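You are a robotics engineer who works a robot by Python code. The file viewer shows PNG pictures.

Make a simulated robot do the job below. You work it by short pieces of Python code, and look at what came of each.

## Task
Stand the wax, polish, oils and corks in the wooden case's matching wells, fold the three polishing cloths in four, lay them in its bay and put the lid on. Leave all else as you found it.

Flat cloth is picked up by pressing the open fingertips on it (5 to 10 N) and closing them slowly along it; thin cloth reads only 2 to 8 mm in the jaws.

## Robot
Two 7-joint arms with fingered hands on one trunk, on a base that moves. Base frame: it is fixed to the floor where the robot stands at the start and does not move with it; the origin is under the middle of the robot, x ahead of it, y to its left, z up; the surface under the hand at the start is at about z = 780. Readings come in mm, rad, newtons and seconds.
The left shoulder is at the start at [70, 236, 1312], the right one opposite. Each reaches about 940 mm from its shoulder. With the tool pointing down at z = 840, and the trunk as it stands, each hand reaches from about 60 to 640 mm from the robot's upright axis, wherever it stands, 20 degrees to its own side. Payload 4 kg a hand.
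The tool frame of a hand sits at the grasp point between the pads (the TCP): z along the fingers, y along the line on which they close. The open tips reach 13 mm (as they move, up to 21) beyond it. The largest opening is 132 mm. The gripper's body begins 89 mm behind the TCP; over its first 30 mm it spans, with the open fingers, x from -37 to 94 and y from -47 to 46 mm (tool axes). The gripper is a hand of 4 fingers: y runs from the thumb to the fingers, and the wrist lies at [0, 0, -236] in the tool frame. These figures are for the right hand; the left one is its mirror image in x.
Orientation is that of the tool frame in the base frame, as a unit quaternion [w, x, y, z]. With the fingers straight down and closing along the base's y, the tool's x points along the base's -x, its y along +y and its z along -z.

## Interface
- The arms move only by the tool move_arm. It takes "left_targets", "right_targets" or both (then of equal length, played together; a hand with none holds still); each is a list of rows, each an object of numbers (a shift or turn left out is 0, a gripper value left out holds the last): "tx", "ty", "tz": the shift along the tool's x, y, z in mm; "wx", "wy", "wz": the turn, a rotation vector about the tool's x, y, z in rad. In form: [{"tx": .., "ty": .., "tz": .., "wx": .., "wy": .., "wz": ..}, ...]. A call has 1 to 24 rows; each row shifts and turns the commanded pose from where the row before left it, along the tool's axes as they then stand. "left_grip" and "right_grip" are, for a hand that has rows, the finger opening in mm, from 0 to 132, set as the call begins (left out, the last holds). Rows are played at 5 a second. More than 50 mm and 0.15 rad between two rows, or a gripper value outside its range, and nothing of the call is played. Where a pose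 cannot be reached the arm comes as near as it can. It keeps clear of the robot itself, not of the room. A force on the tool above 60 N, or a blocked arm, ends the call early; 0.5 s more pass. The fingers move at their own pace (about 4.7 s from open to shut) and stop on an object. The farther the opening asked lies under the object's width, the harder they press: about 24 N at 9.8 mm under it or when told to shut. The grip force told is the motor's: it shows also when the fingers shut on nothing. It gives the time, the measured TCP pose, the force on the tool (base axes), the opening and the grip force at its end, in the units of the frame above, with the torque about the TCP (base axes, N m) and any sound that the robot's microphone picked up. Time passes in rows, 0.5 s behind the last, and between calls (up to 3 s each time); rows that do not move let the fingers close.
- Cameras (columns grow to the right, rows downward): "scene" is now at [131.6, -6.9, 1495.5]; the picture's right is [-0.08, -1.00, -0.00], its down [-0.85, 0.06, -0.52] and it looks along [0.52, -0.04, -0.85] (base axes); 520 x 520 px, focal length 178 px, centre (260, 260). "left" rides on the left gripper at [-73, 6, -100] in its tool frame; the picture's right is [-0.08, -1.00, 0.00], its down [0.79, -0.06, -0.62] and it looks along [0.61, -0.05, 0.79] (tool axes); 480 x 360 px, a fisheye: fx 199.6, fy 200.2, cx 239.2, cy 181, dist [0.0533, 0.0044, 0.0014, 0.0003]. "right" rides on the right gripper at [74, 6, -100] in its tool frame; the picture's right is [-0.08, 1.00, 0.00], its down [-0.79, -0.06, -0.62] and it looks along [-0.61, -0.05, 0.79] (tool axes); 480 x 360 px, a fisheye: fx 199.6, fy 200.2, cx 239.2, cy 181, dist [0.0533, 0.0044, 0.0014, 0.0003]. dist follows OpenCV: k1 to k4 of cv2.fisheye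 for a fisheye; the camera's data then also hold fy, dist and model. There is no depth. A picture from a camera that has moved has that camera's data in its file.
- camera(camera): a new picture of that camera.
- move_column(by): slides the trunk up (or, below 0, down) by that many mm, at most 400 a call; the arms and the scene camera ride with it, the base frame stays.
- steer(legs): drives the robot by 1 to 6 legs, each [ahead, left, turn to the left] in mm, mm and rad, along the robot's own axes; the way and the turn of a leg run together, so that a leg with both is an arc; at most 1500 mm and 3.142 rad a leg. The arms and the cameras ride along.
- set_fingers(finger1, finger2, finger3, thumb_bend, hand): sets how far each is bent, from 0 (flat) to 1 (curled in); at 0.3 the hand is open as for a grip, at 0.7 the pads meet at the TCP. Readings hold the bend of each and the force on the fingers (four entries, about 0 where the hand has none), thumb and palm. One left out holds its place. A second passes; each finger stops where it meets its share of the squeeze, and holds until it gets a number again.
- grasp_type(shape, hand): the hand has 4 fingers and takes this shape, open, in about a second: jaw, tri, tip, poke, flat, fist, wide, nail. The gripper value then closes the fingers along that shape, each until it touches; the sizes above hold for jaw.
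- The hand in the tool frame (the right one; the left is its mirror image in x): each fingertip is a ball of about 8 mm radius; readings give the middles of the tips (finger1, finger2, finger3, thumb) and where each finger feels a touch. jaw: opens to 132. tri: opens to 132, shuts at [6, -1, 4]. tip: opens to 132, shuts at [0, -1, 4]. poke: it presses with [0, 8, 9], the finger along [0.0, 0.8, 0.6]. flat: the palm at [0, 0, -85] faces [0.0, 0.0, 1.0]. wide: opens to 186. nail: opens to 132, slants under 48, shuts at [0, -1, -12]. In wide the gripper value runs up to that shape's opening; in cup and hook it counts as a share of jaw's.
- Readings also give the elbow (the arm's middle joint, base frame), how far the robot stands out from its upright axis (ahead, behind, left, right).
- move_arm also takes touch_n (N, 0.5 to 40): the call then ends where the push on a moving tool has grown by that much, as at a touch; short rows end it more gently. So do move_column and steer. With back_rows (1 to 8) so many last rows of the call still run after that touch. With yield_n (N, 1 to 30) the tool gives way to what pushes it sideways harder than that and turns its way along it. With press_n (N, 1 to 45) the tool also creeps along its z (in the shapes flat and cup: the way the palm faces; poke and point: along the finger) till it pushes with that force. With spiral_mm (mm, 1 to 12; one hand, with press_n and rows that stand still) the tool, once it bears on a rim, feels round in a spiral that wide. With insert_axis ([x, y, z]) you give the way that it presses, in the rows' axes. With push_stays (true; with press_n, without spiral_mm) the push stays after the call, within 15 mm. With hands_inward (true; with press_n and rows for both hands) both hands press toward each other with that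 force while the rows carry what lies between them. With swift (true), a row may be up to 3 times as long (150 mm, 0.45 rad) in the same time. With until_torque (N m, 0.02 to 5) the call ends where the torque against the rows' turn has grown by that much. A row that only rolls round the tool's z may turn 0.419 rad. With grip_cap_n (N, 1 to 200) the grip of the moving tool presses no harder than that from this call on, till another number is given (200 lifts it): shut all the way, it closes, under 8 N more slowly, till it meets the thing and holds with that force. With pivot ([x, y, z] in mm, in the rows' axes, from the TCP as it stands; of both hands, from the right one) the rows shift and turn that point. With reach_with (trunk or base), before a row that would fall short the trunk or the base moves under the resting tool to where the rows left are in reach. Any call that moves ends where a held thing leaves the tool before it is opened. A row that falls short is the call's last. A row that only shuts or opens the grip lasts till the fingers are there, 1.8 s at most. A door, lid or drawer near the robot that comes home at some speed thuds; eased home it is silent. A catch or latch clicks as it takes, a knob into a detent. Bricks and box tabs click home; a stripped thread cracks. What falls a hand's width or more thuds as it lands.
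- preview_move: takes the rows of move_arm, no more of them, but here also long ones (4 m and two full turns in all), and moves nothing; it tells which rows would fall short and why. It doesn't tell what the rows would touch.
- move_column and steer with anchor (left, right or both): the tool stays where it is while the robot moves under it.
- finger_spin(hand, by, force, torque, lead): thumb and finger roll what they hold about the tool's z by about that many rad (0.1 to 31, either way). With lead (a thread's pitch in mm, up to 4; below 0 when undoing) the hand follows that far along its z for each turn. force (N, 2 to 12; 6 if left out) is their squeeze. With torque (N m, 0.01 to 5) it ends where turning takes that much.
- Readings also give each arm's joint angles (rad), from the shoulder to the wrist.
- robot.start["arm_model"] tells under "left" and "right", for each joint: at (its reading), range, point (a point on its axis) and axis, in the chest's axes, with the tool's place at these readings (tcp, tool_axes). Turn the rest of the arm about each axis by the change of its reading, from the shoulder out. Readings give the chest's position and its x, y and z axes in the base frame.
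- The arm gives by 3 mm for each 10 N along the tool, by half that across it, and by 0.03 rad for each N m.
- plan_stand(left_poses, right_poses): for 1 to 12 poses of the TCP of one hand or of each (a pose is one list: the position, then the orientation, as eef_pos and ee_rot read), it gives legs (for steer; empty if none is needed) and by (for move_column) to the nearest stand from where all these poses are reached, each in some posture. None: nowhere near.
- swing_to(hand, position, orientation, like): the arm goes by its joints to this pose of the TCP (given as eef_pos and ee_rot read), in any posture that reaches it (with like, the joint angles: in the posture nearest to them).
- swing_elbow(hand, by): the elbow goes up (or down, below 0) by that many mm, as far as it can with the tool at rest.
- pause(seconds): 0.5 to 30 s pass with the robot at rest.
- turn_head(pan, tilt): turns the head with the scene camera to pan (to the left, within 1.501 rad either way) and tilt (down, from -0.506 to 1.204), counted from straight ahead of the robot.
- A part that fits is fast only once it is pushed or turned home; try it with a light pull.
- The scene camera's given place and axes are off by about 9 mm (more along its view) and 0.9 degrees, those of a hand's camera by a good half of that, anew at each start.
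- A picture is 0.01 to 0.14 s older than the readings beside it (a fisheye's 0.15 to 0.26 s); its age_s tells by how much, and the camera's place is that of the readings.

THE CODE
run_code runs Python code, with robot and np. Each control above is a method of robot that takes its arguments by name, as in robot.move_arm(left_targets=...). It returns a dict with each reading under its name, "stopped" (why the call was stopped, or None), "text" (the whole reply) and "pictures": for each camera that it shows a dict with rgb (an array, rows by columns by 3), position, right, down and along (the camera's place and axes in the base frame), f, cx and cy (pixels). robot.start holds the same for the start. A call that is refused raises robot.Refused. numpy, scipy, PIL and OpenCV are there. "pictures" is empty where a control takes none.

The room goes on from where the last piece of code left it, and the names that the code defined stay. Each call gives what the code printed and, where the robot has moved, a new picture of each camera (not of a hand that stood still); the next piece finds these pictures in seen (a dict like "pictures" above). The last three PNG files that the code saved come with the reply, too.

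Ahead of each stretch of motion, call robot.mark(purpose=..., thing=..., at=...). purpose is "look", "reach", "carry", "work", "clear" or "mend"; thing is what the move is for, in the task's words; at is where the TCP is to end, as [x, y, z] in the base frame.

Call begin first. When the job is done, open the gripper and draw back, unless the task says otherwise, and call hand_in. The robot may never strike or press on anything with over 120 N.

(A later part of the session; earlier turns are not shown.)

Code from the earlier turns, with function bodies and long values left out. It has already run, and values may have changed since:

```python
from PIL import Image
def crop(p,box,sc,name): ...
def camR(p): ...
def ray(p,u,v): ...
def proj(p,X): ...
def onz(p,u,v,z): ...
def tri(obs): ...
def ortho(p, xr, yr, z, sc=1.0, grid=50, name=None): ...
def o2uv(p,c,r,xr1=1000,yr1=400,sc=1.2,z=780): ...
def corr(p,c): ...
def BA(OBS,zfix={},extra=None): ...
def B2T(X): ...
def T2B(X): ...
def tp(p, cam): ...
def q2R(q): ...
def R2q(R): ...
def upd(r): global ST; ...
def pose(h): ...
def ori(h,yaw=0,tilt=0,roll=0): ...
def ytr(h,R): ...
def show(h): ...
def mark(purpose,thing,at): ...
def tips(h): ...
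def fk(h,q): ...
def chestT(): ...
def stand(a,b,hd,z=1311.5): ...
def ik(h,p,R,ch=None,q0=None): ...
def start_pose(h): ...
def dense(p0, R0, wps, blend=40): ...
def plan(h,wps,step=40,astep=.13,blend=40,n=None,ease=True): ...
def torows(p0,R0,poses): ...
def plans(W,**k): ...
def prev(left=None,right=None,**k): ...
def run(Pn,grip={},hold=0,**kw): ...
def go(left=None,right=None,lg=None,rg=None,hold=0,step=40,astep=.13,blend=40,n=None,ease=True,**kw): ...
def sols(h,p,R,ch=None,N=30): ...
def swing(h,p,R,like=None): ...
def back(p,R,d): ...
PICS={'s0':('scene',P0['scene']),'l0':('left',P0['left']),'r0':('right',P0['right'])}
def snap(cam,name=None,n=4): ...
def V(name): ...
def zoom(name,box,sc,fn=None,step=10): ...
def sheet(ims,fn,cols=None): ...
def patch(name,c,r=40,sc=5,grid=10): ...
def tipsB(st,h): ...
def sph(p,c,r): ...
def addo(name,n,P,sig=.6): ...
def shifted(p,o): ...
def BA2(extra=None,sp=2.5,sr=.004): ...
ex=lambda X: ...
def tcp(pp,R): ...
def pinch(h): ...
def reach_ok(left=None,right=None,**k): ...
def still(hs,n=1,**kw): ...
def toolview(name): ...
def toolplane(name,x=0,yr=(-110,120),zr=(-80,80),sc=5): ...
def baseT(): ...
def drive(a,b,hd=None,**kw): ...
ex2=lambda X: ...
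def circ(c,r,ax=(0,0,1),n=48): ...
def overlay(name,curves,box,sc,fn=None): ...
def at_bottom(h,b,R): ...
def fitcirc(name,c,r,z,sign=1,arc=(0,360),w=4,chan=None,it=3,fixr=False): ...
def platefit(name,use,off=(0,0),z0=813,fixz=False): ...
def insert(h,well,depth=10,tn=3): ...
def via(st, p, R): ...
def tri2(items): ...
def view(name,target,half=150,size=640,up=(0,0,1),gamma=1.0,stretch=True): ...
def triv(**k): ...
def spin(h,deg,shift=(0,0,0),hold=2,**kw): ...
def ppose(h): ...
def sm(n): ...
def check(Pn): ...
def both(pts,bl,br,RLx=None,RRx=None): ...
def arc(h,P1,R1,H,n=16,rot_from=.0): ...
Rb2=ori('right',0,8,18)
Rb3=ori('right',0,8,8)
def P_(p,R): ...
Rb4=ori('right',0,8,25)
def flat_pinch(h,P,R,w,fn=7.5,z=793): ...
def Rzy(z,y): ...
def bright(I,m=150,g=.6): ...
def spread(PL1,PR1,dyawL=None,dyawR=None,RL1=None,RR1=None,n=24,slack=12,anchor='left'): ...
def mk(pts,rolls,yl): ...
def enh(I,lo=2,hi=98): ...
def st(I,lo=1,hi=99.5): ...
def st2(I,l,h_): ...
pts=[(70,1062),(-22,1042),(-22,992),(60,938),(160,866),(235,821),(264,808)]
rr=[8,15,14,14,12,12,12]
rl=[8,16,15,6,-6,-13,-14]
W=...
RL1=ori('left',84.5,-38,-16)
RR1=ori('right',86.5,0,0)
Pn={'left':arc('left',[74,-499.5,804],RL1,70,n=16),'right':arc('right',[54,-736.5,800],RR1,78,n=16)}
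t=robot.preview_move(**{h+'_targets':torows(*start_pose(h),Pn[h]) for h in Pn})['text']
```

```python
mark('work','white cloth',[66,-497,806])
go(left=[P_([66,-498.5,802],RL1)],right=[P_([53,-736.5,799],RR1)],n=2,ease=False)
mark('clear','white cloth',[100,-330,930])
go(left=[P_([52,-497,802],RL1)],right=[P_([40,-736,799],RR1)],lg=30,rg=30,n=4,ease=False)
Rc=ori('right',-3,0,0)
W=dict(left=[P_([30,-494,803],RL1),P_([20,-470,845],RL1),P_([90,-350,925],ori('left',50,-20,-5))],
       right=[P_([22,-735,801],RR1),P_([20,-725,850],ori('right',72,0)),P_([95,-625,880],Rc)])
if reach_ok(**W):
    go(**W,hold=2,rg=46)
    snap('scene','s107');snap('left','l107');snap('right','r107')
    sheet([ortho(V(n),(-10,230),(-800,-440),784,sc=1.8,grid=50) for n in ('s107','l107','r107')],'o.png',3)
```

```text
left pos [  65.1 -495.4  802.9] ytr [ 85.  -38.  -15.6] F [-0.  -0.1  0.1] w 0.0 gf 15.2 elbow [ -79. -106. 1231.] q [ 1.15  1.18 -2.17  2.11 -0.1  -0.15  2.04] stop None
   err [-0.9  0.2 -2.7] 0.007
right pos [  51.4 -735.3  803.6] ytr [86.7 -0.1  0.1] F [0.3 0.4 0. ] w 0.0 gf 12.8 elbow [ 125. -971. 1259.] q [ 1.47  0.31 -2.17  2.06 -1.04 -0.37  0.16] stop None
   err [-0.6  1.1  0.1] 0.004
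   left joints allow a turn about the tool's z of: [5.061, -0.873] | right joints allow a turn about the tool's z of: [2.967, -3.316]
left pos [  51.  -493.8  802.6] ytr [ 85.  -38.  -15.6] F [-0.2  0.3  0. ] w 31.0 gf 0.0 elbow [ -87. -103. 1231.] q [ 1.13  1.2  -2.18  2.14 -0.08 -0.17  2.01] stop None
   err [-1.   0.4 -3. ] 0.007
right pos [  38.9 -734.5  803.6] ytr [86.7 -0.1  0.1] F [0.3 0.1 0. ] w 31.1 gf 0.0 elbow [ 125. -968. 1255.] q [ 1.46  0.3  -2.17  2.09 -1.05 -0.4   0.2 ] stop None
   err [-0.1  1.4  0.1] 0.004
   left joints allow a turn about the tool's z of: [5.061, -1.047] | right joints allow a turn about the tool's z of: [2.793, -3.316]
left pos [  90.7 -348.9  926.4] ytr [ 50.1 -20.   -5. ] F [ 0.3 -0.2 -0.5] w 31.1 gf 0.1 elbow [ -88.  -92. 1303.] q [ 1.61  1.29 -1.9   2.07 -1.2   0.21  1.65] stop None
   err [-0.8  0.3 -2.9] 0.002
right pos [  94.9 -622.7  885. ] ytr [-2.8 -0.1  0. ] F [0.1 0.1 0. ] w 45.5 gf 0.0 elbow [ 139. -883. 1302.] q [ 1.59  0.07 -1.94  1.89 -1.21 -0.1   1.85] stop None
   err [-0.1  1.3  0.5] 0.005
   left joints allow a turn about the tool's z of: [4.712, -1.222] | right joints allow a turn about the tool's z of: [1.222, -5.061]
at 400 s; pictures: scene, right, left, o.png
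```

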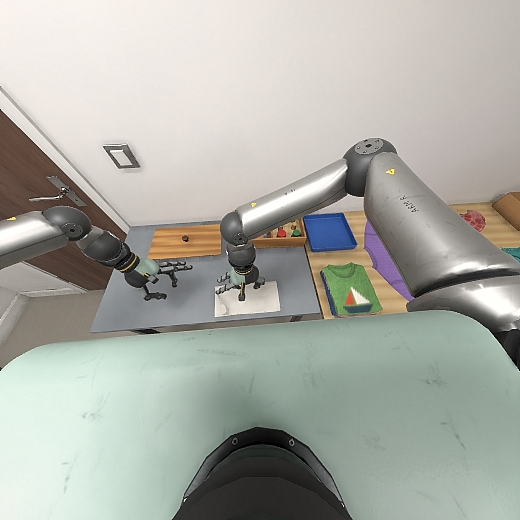

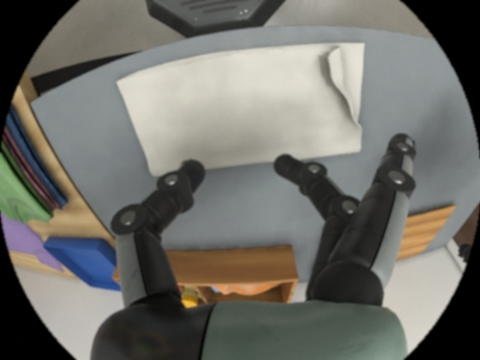

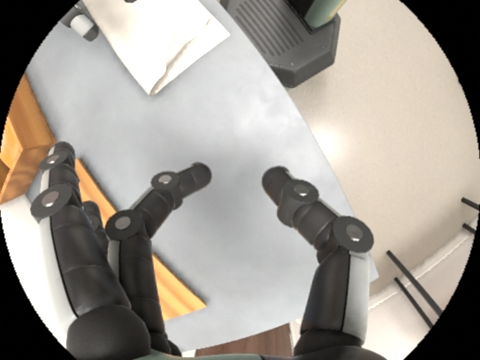

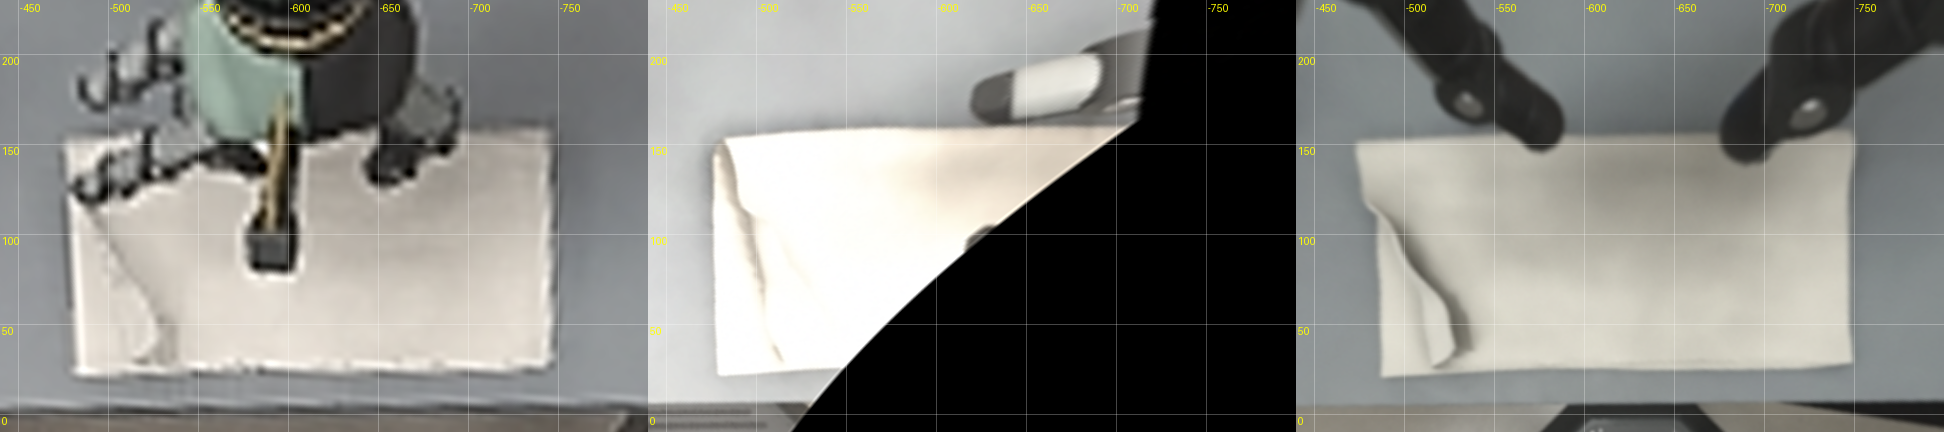

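```python
Rc=ori('right',1.5,0,0)
mark('reach','white cloth',[90,-616,795])
go(right=[P_([90,-617,830],Rc),P_([90,-617,794],Rc)],rg=46)
still(['right'],6,press_n=10); print(tips('right')[[1,3]])
r=still(['right'],8,grip={'right':0},press_n=10,grip_cap_n=15); print(r['right_fingertips'])
snap('right','r108')
view('r108',[85,-616,790],half=130,up=(1,0,0),size=800).save('o.png')
```

```text
right pos [  90.4 -614.2  798.6] ytr [1.7 0.  0.2] F [ 0.3  0.1 -0.3] w 45.5 gf 0.1 elbow [ 132. -861. 1247.] q [ 1.43  0.   -2.08  1.71 -1.08 -0.22  1.67] stop None
   err [0.4 1.8 0.1] 0.005
   right joints allow a turn about the tool's z of: [1.396, -4.887]
right pos [  90.4 -614.   793.6] ytr [ 1.7  0.1 -0. ] F [-0.6 -0.8 10.5] w 46.1 gf 0.2 elbow [ 131. -859. 1244.] q [ 1.42 -0.   -2.08  1.7  -1.08 -0.22  1.66] stop None
   err [ 0.5  2.  -4.9] 0.004
   right joints allow a turn about the tool's z of: [1.396, -4.887]
[[  89.477 -584.045  788.289]
 [  90.915 -647.329  791.111]]
right pos [  91.4 -614.3  793.4] ytr [ 1.7  0.2 -0. ] F [ 0.6 -1.3  9.8] w 3.5 gf 15.1 elbow [ 131. -860. 1244.] q [ 1.42 -0.   -2.08  1.7  -1.08 -0.22  1.66] stop None
   err [ 1.  -0.2 -0.2] 0.002
   right joints allow a turn about the tool's z of: [1.396, -4.887]
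[[23.0, 77.5, 3.9], [0.2, 4.0, 5.6], [-22.7, 77.9, 3.7], [-0.6, -13.8, 2.8]]
at 408 s; pictures: scene, right, o.png
```

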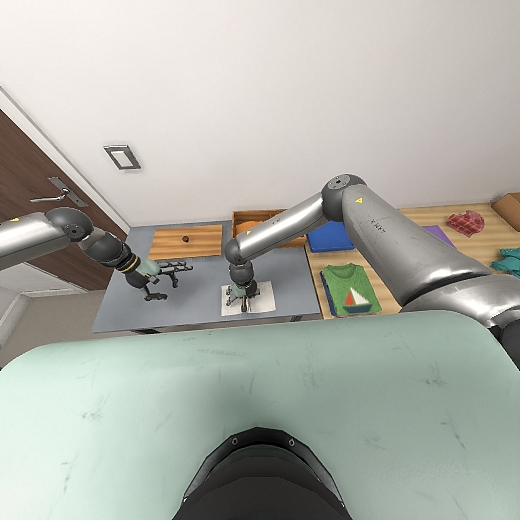

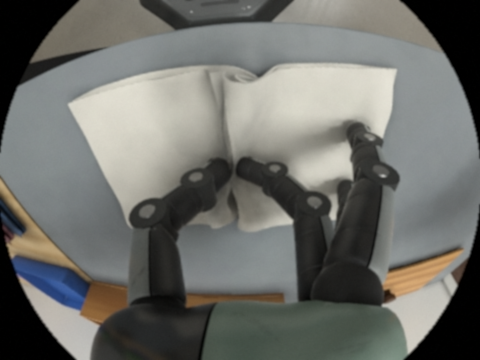

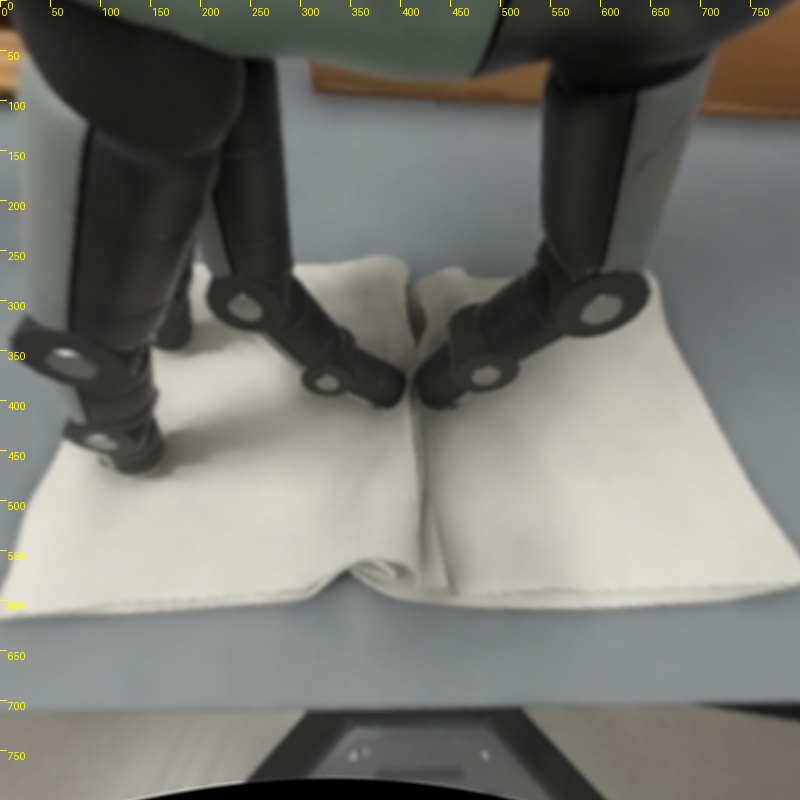

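```python
mark('carry','white cloth',[90,-616,850])
r=go(right=[P_([91,-618,815],Rc),P_([91,-618,848],Rc)],hold=2,step=14); print(r['right_fingertips'])
snap('right','r109'); snap('left','l109'); snap('scene','s109')
sheet([view('r109',[85,-616,810],half=130,up=(1,0,0),size=800),view('s109',[85,-616,810],half=130,up=(1,0,0),size=800)],'o.png',2)
```

```text
right pos [  89.6 -617.1  847.7] ytr [1.7 0.  0.1] F [ 0.2 -0.2 -0.2] w 3.4 gf 15.2 elbow [ 137. -874. 1276.] q [ 1.5   0.04 -2.    1.82 -1.17 -0.17  1.74] stop None
   err [-1.4 -0.1 -4.8] 0.004
   right joints allow a turn about the tool's z of: [1.222, -4.363]
[[23.0, 77.5, 3.9], [0.2, 4.0, 5.6], [-22.1, 78.2, 4.3], [-0.6, -13.8, 2.8]]
at 411 s; pictures: scene, right, o.png
```

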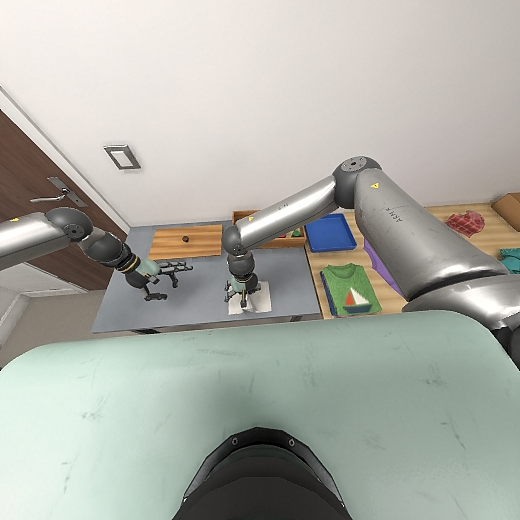

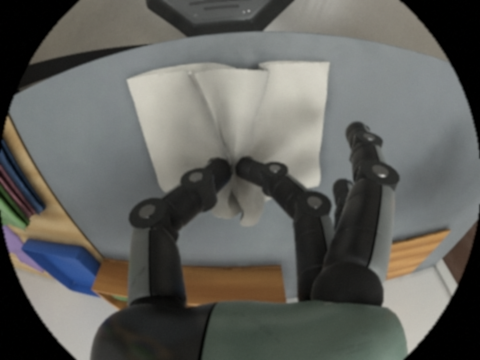

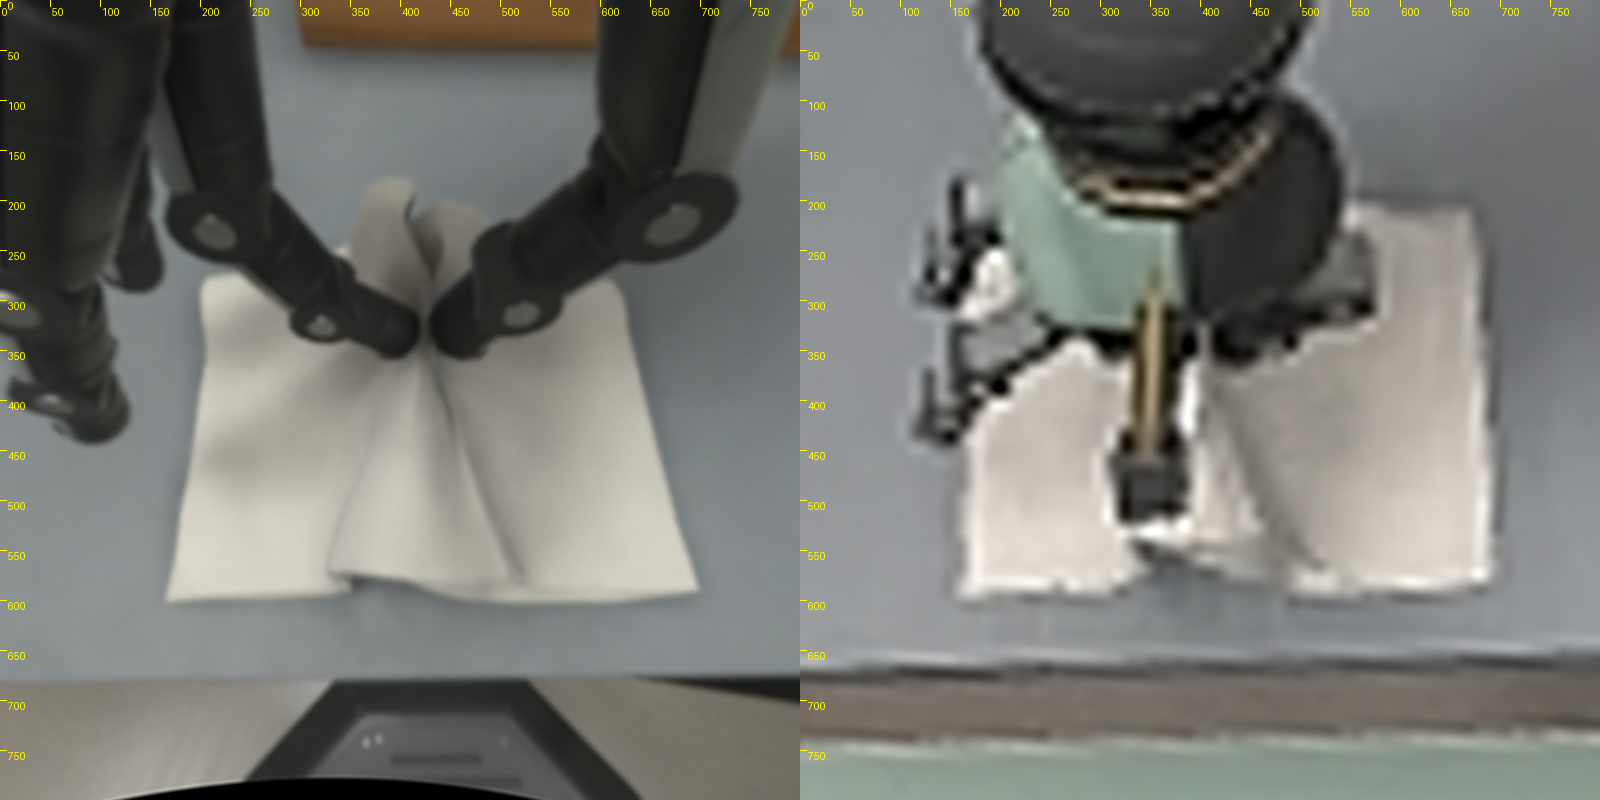

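```python
r=go(right=[P_([95,-618,900],Rc),P_([140,-610,965],Rc)],hold=4,step=26); print(r['right_fingertips'])
snap('right','r110'); snap('left','l110'); snap('scene','s110')
T=[140,-610,900]
sheet([view('r110',T,half=120,up=(1,0,0)),view('s110',T,half=120),view('l110',T,half=140)],'o.png',3)
```

```text
right pos [ 141.  -609.2  969.7] ytr [1.1 0.  0.1] F [ 0.3 -0.2 -0.2] w 3.4 gf 15.2 elbow [ 133. -882. 1373.] q [ 1.78  0.07 -1.88  1.83 -1.23  0.12  1.73] stop None
   err [ 1.  -0.2  0.2] 0.008
   right joints allow a turn about the tool's z of: [1.222, -5.061]
[[23.0, 77.5, 3.9], [0.2, 4.0, 5.6], [-22.1, 78.2, 4.3], [-0.6, -13.8, 2.8]]
at 414 s; pictures: scene, right, o.png
```

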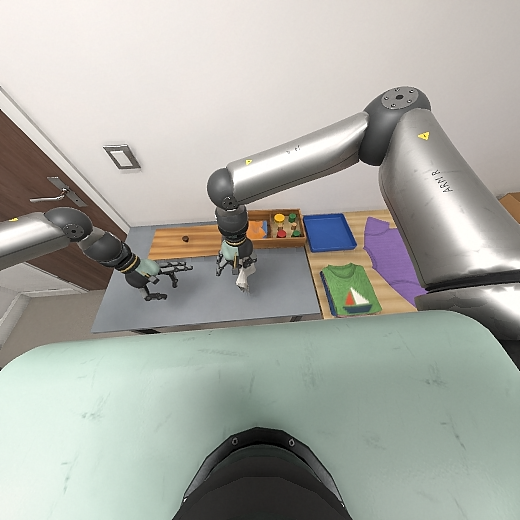

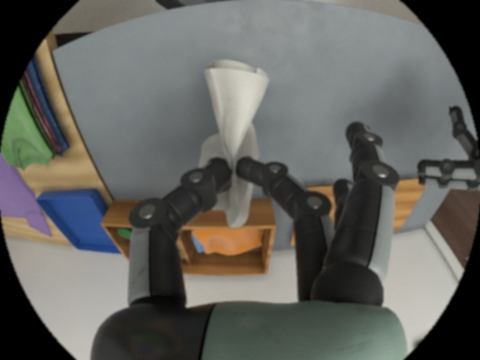

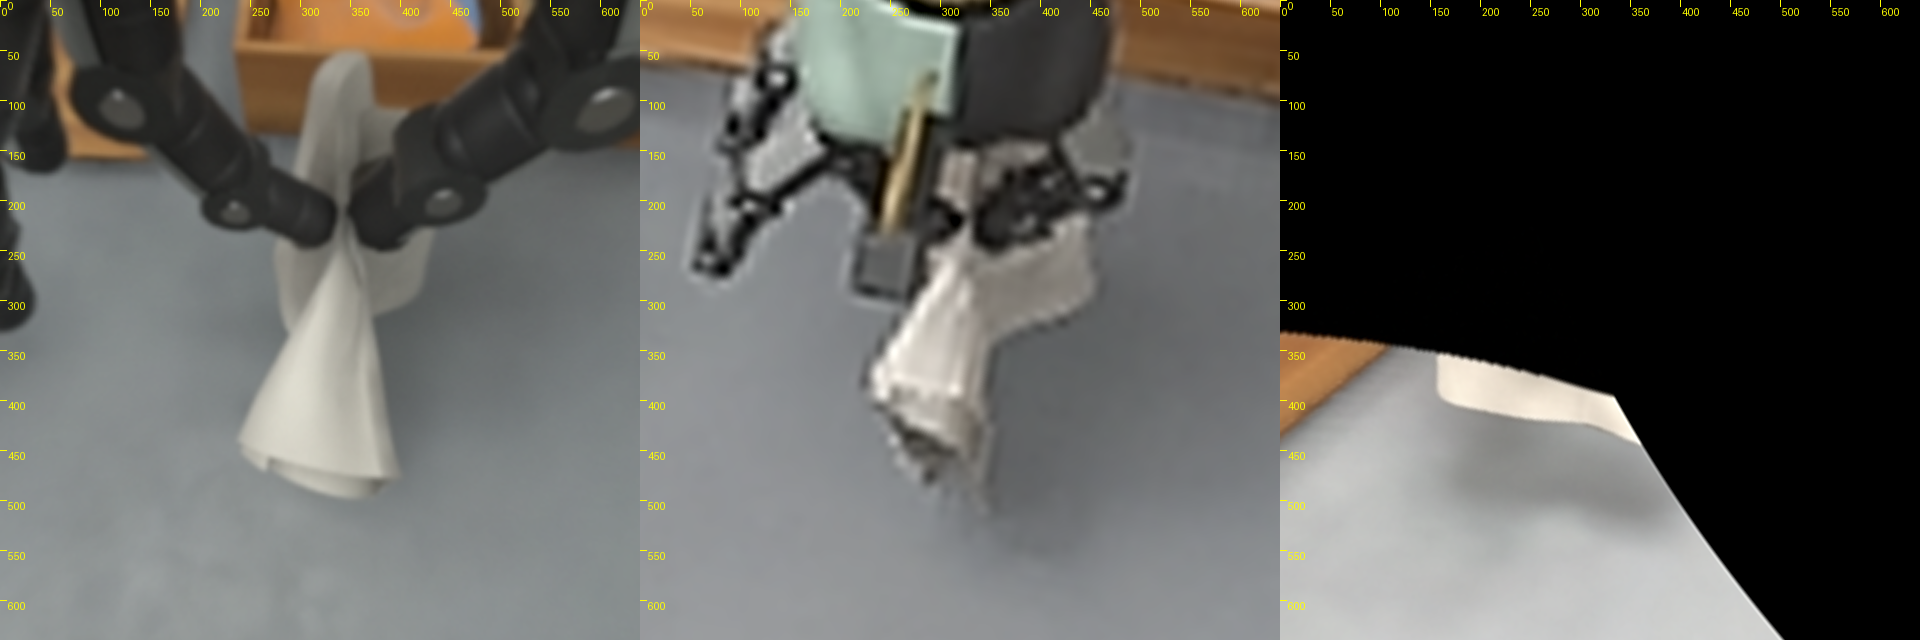

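```python
print(ppose('right')[0])
print('nearL',triv(r110=(240,443),s110=(230,372)))
print('nearR',triv(r110=(402,475),s110=(328,395)))
print('far',triv(r110=(340,52),s110=(318,145)))
print('right half bulge',triv(r110=(420,290),s110=(452,290)))
W=dict(right=[P_([300,-545,990],ori('right',0,8,8)),P_([420,-492,990],ori('right',0,12,14)),P_([433,-495,930],ori('right',0,12,20)),P_([433,-550,899],ori('right',0,10,25)),P_([433,-600,880],Rb4)])
print(reach_ok(**W))
```

```text
[ 140. -610.  965.]
nearL (array([  83.995, -589.894,  965.095]), [array([-8. , -0.5]), array([5. , 1.1])])
nearR (array([  75.739, -622.783,  977.16 ]), [array([-3.5,  2.6]), array([ 2.2, -1.2])])
far (array([ 147.73 , -609.69 , 1008.726]), [array([-8.4, -3.9]), array([4.5, 2.4])])
right half bulge (array([ 172.696, -657.246,  868.344]), [array([ 1.1, -7.6]), array([-2.2,  8.7])])
True
at 414 s; pictures: scene
```

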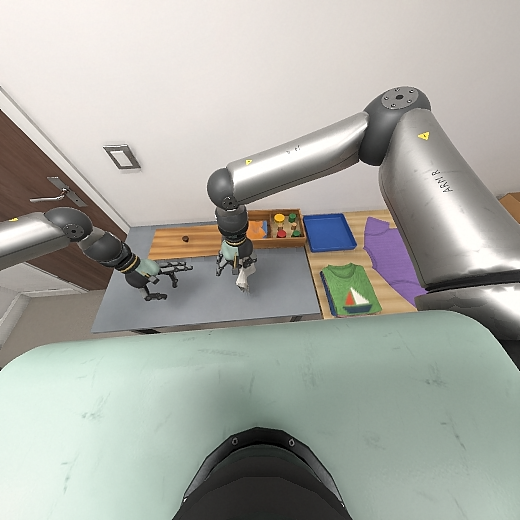

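```python
W=dict(right=[P_([300,-545,990],ori('right',10,8,8)),P_([418,-488,990],ori('right',22,10,14)),P_([431,-490,930],ori('right',22,10,20)),P_([432,-550,899],ori('right',12,10,25)),P_([432,-605,880],Rb4)])
if reach_ok(**W):
    mark('carry','white cloth',[432,-700,845])
    go(**W,hold=2,step=34)
    snap('right','r111',5); snap('scene','s111',4); snap('left','l111',3)
    sheet([view('r111',[433,-570,860],half=130,up=(1,0,0),size=800),view('s111',[433,-570,860],half=130,size=800)],'h.png',2)
```

```text
PREVIEW: right hand would fall short: row 9 (row 9: joint 2, 3 at its end (1 is at the shoulder); short by 13.0 mm and 0.017 rad; another posture of the arm reaches the last pose; with reach_with the robot looks for a place from which the rows are in reach)
right fingertips at the last pose, as now bent (base frame): [[887.0, -165.0, 910.0], [934.0, -220.0, 881.0], [930.0, -151.0, 916.0], [940.0, -236.0, 876.0]]
at 414 s; pictures: scene
```

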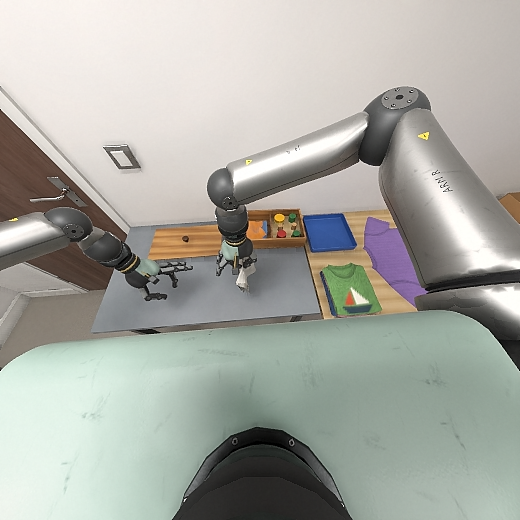

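```python
W=dict(right=[P_([300,-550,990],ori('right',10,10,8)),P_([418,-497,990],ori('right',22,19,14)),P_([431,-497,930],ori('right',22,19,20)),P_([432,-550,899],ori('right',12,14,25)),P_([432,-605,880],Rb4)])
if reach_ok(**W):
    mark('carry','white cloth',[432,-700,845])
    go(**W,hold=2,step=34)
    snap('right','r111',5); snap('scene','s111',4); snap('left','l111',3)
    sheet([view('r111',[433,-570,860],half=130,up=(1,0,0),size=800),view('s111',[433,-570,860],half=130,size=800)],'h.png',2)
```

```text
right pos [ 432.  -607.9  884.5] ytr [-0.1  7.8 24.8] F [0.5 0.3 0.2] w 3.0 gf 15.4 elbow [ 133. -856. 1259.] q [ 1.46 -0.01 -2.01  0.67 -0.76  0.46  0.89] stop None
   err [ 0.7 -1.9  0. ] 0.006
   right joints allow a turn about the tool's z of: [2.618, -4.363]
at 419 s; pictures: scene, right, h.png
```

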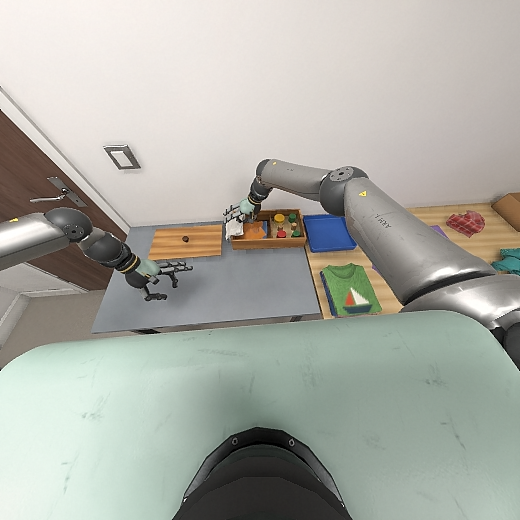

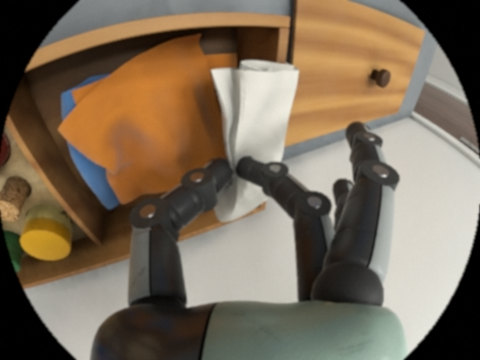

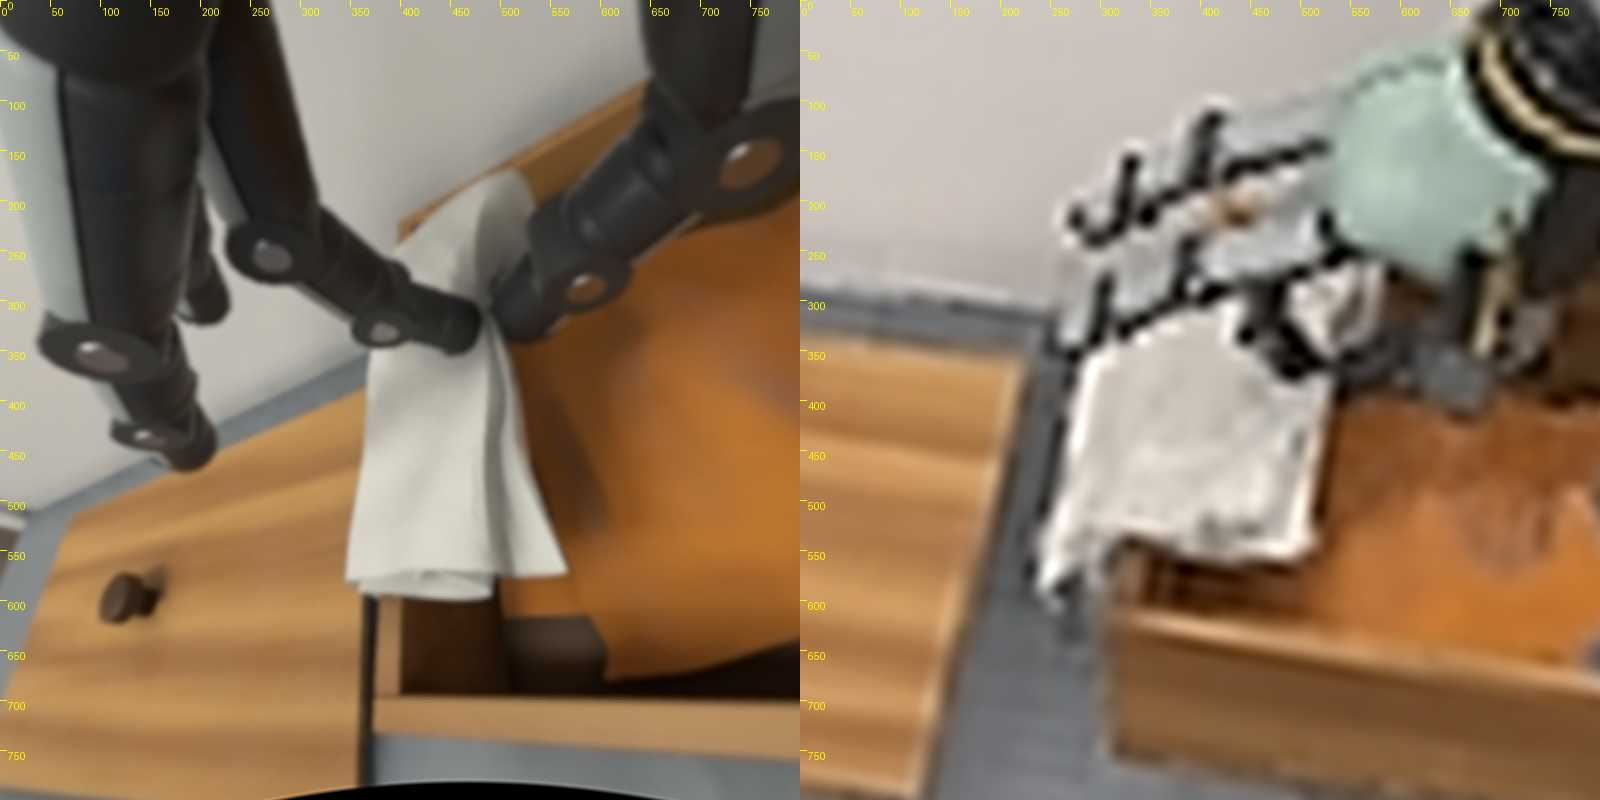

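```python
W=dict(right=[P_([432,-660,868],Rb4),P_([432,-710,855],Rb2),P_([432,-704,841],Rb3)])
if reach_ok(**W):
    go(**W,hold=2,step=24)
    snap('right','r112',6); snap('scene','s112',4)
    sheet([view('r112',[425,-655,825],half=120,up=(1,0,0),size=735),ortho(V('r112'),(325,535),(-770,-545),820,sc=3.5,grid=25)],'h.png',2)
```

```text
right pos [ 431.5 -704.8  845.8] ytr [-0.4  7.7  8. ] F [ 0.3 -0.2  0. ] w 3.0 gf 15.0 elbow [ 132. -853. 1254.] q [ 1.45 -0.02 -2.15  0.62 -0.9   0.38  0.85] stop None
   err [ 0.1 -1.2  0.2] 0.009
   right joints allow a turn about the tool's z of: [2.618, -4.189]
at 421 s; pictures: scene, right, h.png
```

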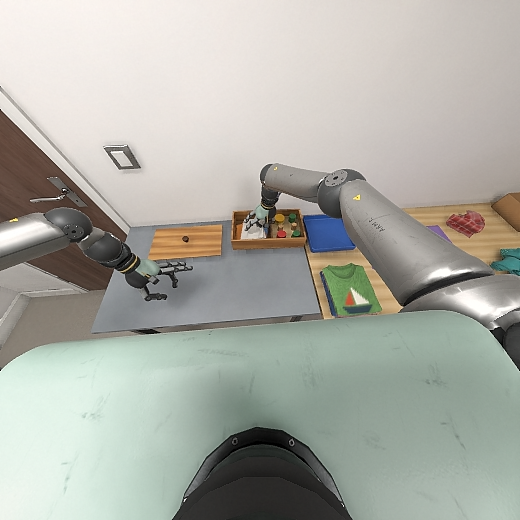

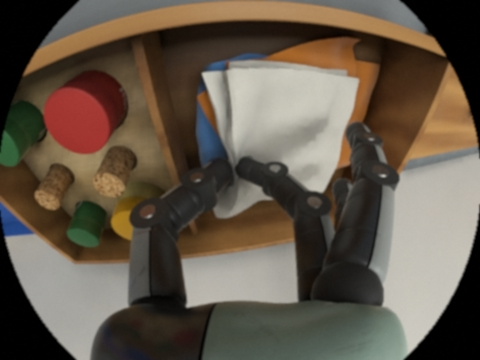

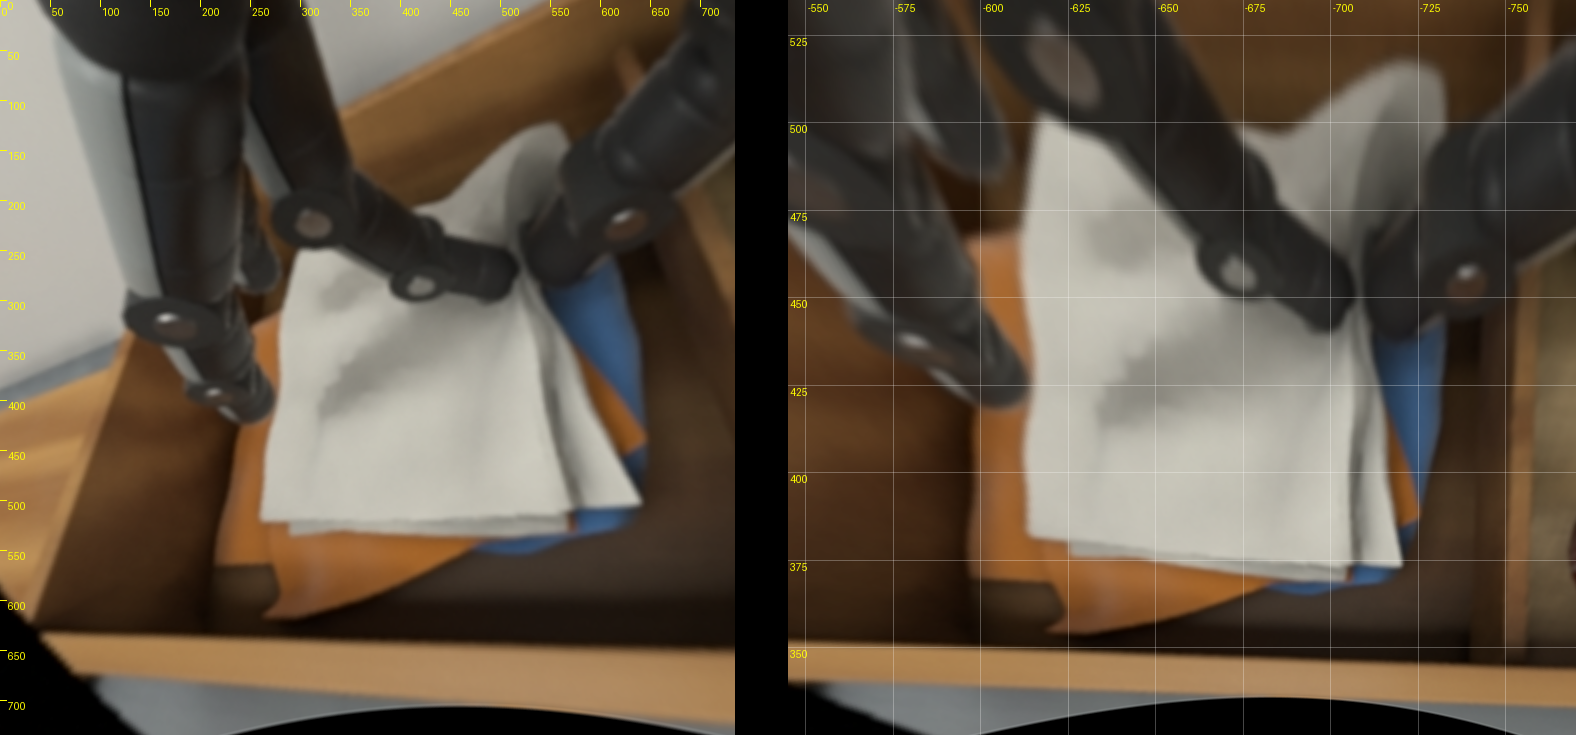

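```python
mark('clear','white cloth',[400,-690,935])
go(right=[P_([432,-707,842],Rb3)],rg=30,n=4,ease=False)
go(right=[P_([431,-706,870],Rb3),P_([420,-695,905],Rb3),P_([395,-680,930],ori('right',0,8,4))],hold=2,step=30)
snap('right','r113',6); snap('scene','s113',6)
sheet([ortho(V('r113'),(325,535),(-770,-545),822,sc=3.5,grid=25),ortho(V('s113'),(325,535),(-770,-545),822,sc=3.5,grid=25)],'o.png',2)
```

```text
right pos [ 431.6 -708.4  846.8] ytr [-0.4  7.7  8. ] F [ 0.4 -0.1 -0.2] w 29.8 gf 0.0 elbow [ 133. -856. 1256.] q [ 1.46 -0.01 -2.14  0.63 -0.91  0.37  0.85] stop None
   err [ 0.3 -1.7  0.2] 0.009
   right joints allow a turn about the tool's z of: [2.967, -4.189]
right pos [ 394.6 -680.1  934. ] ytr [-0.4  7.7  3.9] F [ 0.3 -0.  -0.2] w 29.8 gf 0.0 elbow [ 138. -879. 1329.] q [ 1.66  0.06 -2.05  1.01 -1.06  0.24  1.04] stop None
   err [ 0.2 -0.7 -0.5] 0.009
   right joints allow a turn about the tool's z of: [2.269, -4.363]
at 425 s; pictures: scene, right, o.png
```

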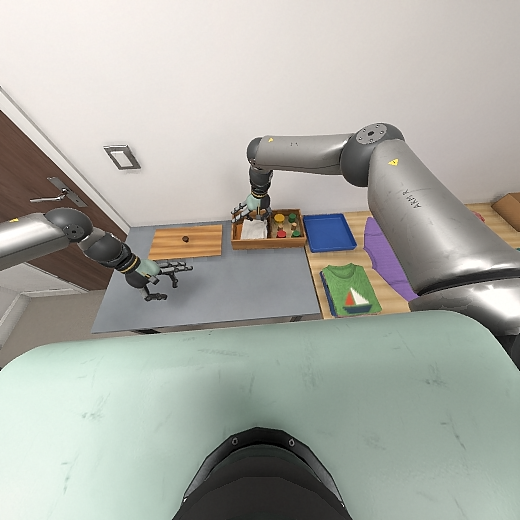

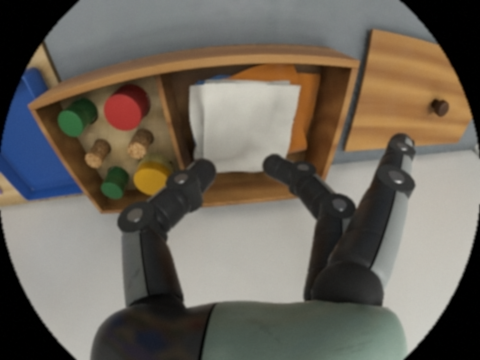

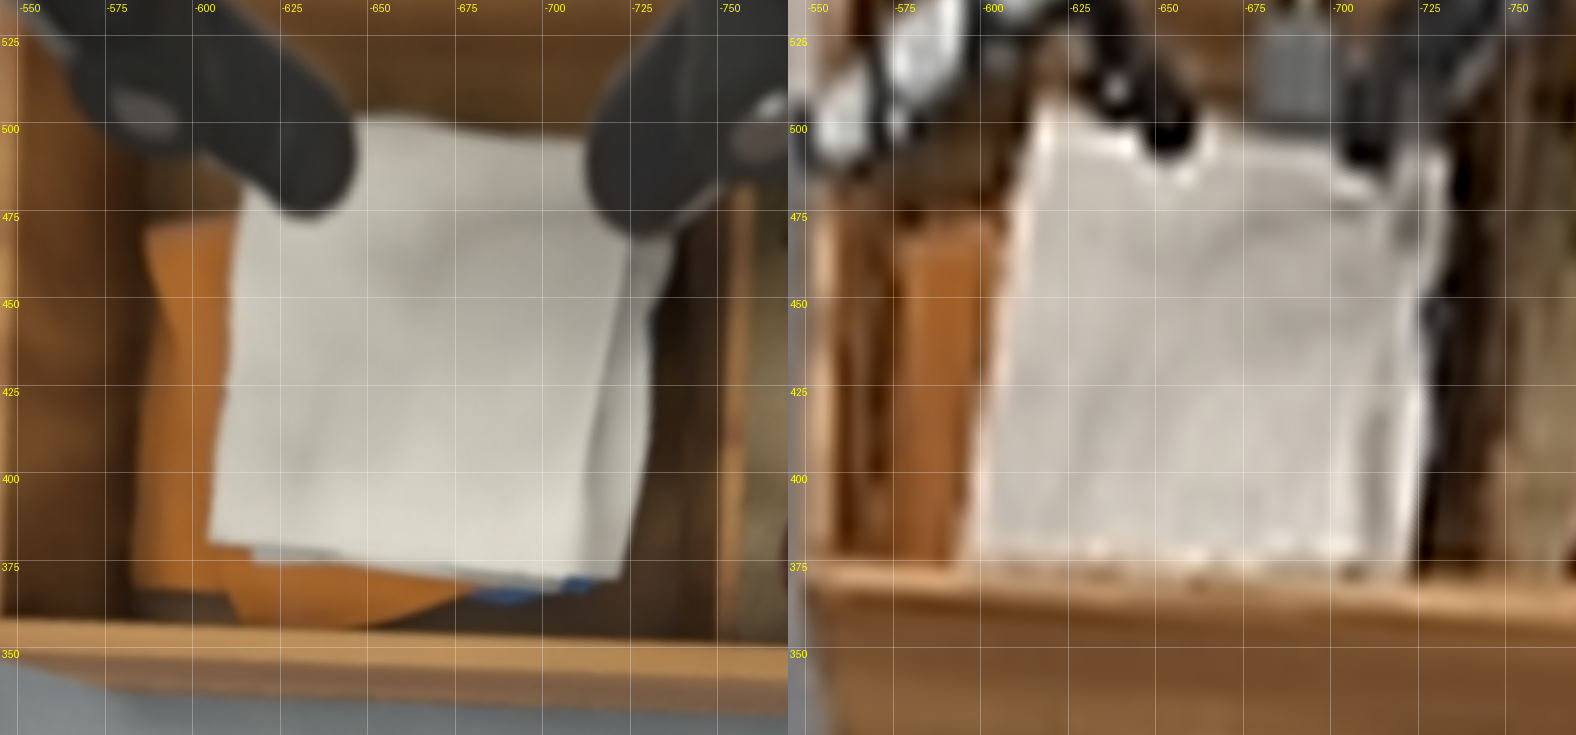

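```python
T=[408,-321,805]
names=['l82','l83','r99','l99','r111','r113']
sheet([view(n,T,half=40,size=600,up=(0,0,1) if n!='l99' else (1,0,0)) for n in names],'o.png',3)
T2=[312,-495,786]
sheet([view(n,T2,half=50,size=600) for n in ('r99','r101','r102','r82','l105','r106')],'h.png',3)
```

```text
at 425 s; pictures: o.png, h.png
```

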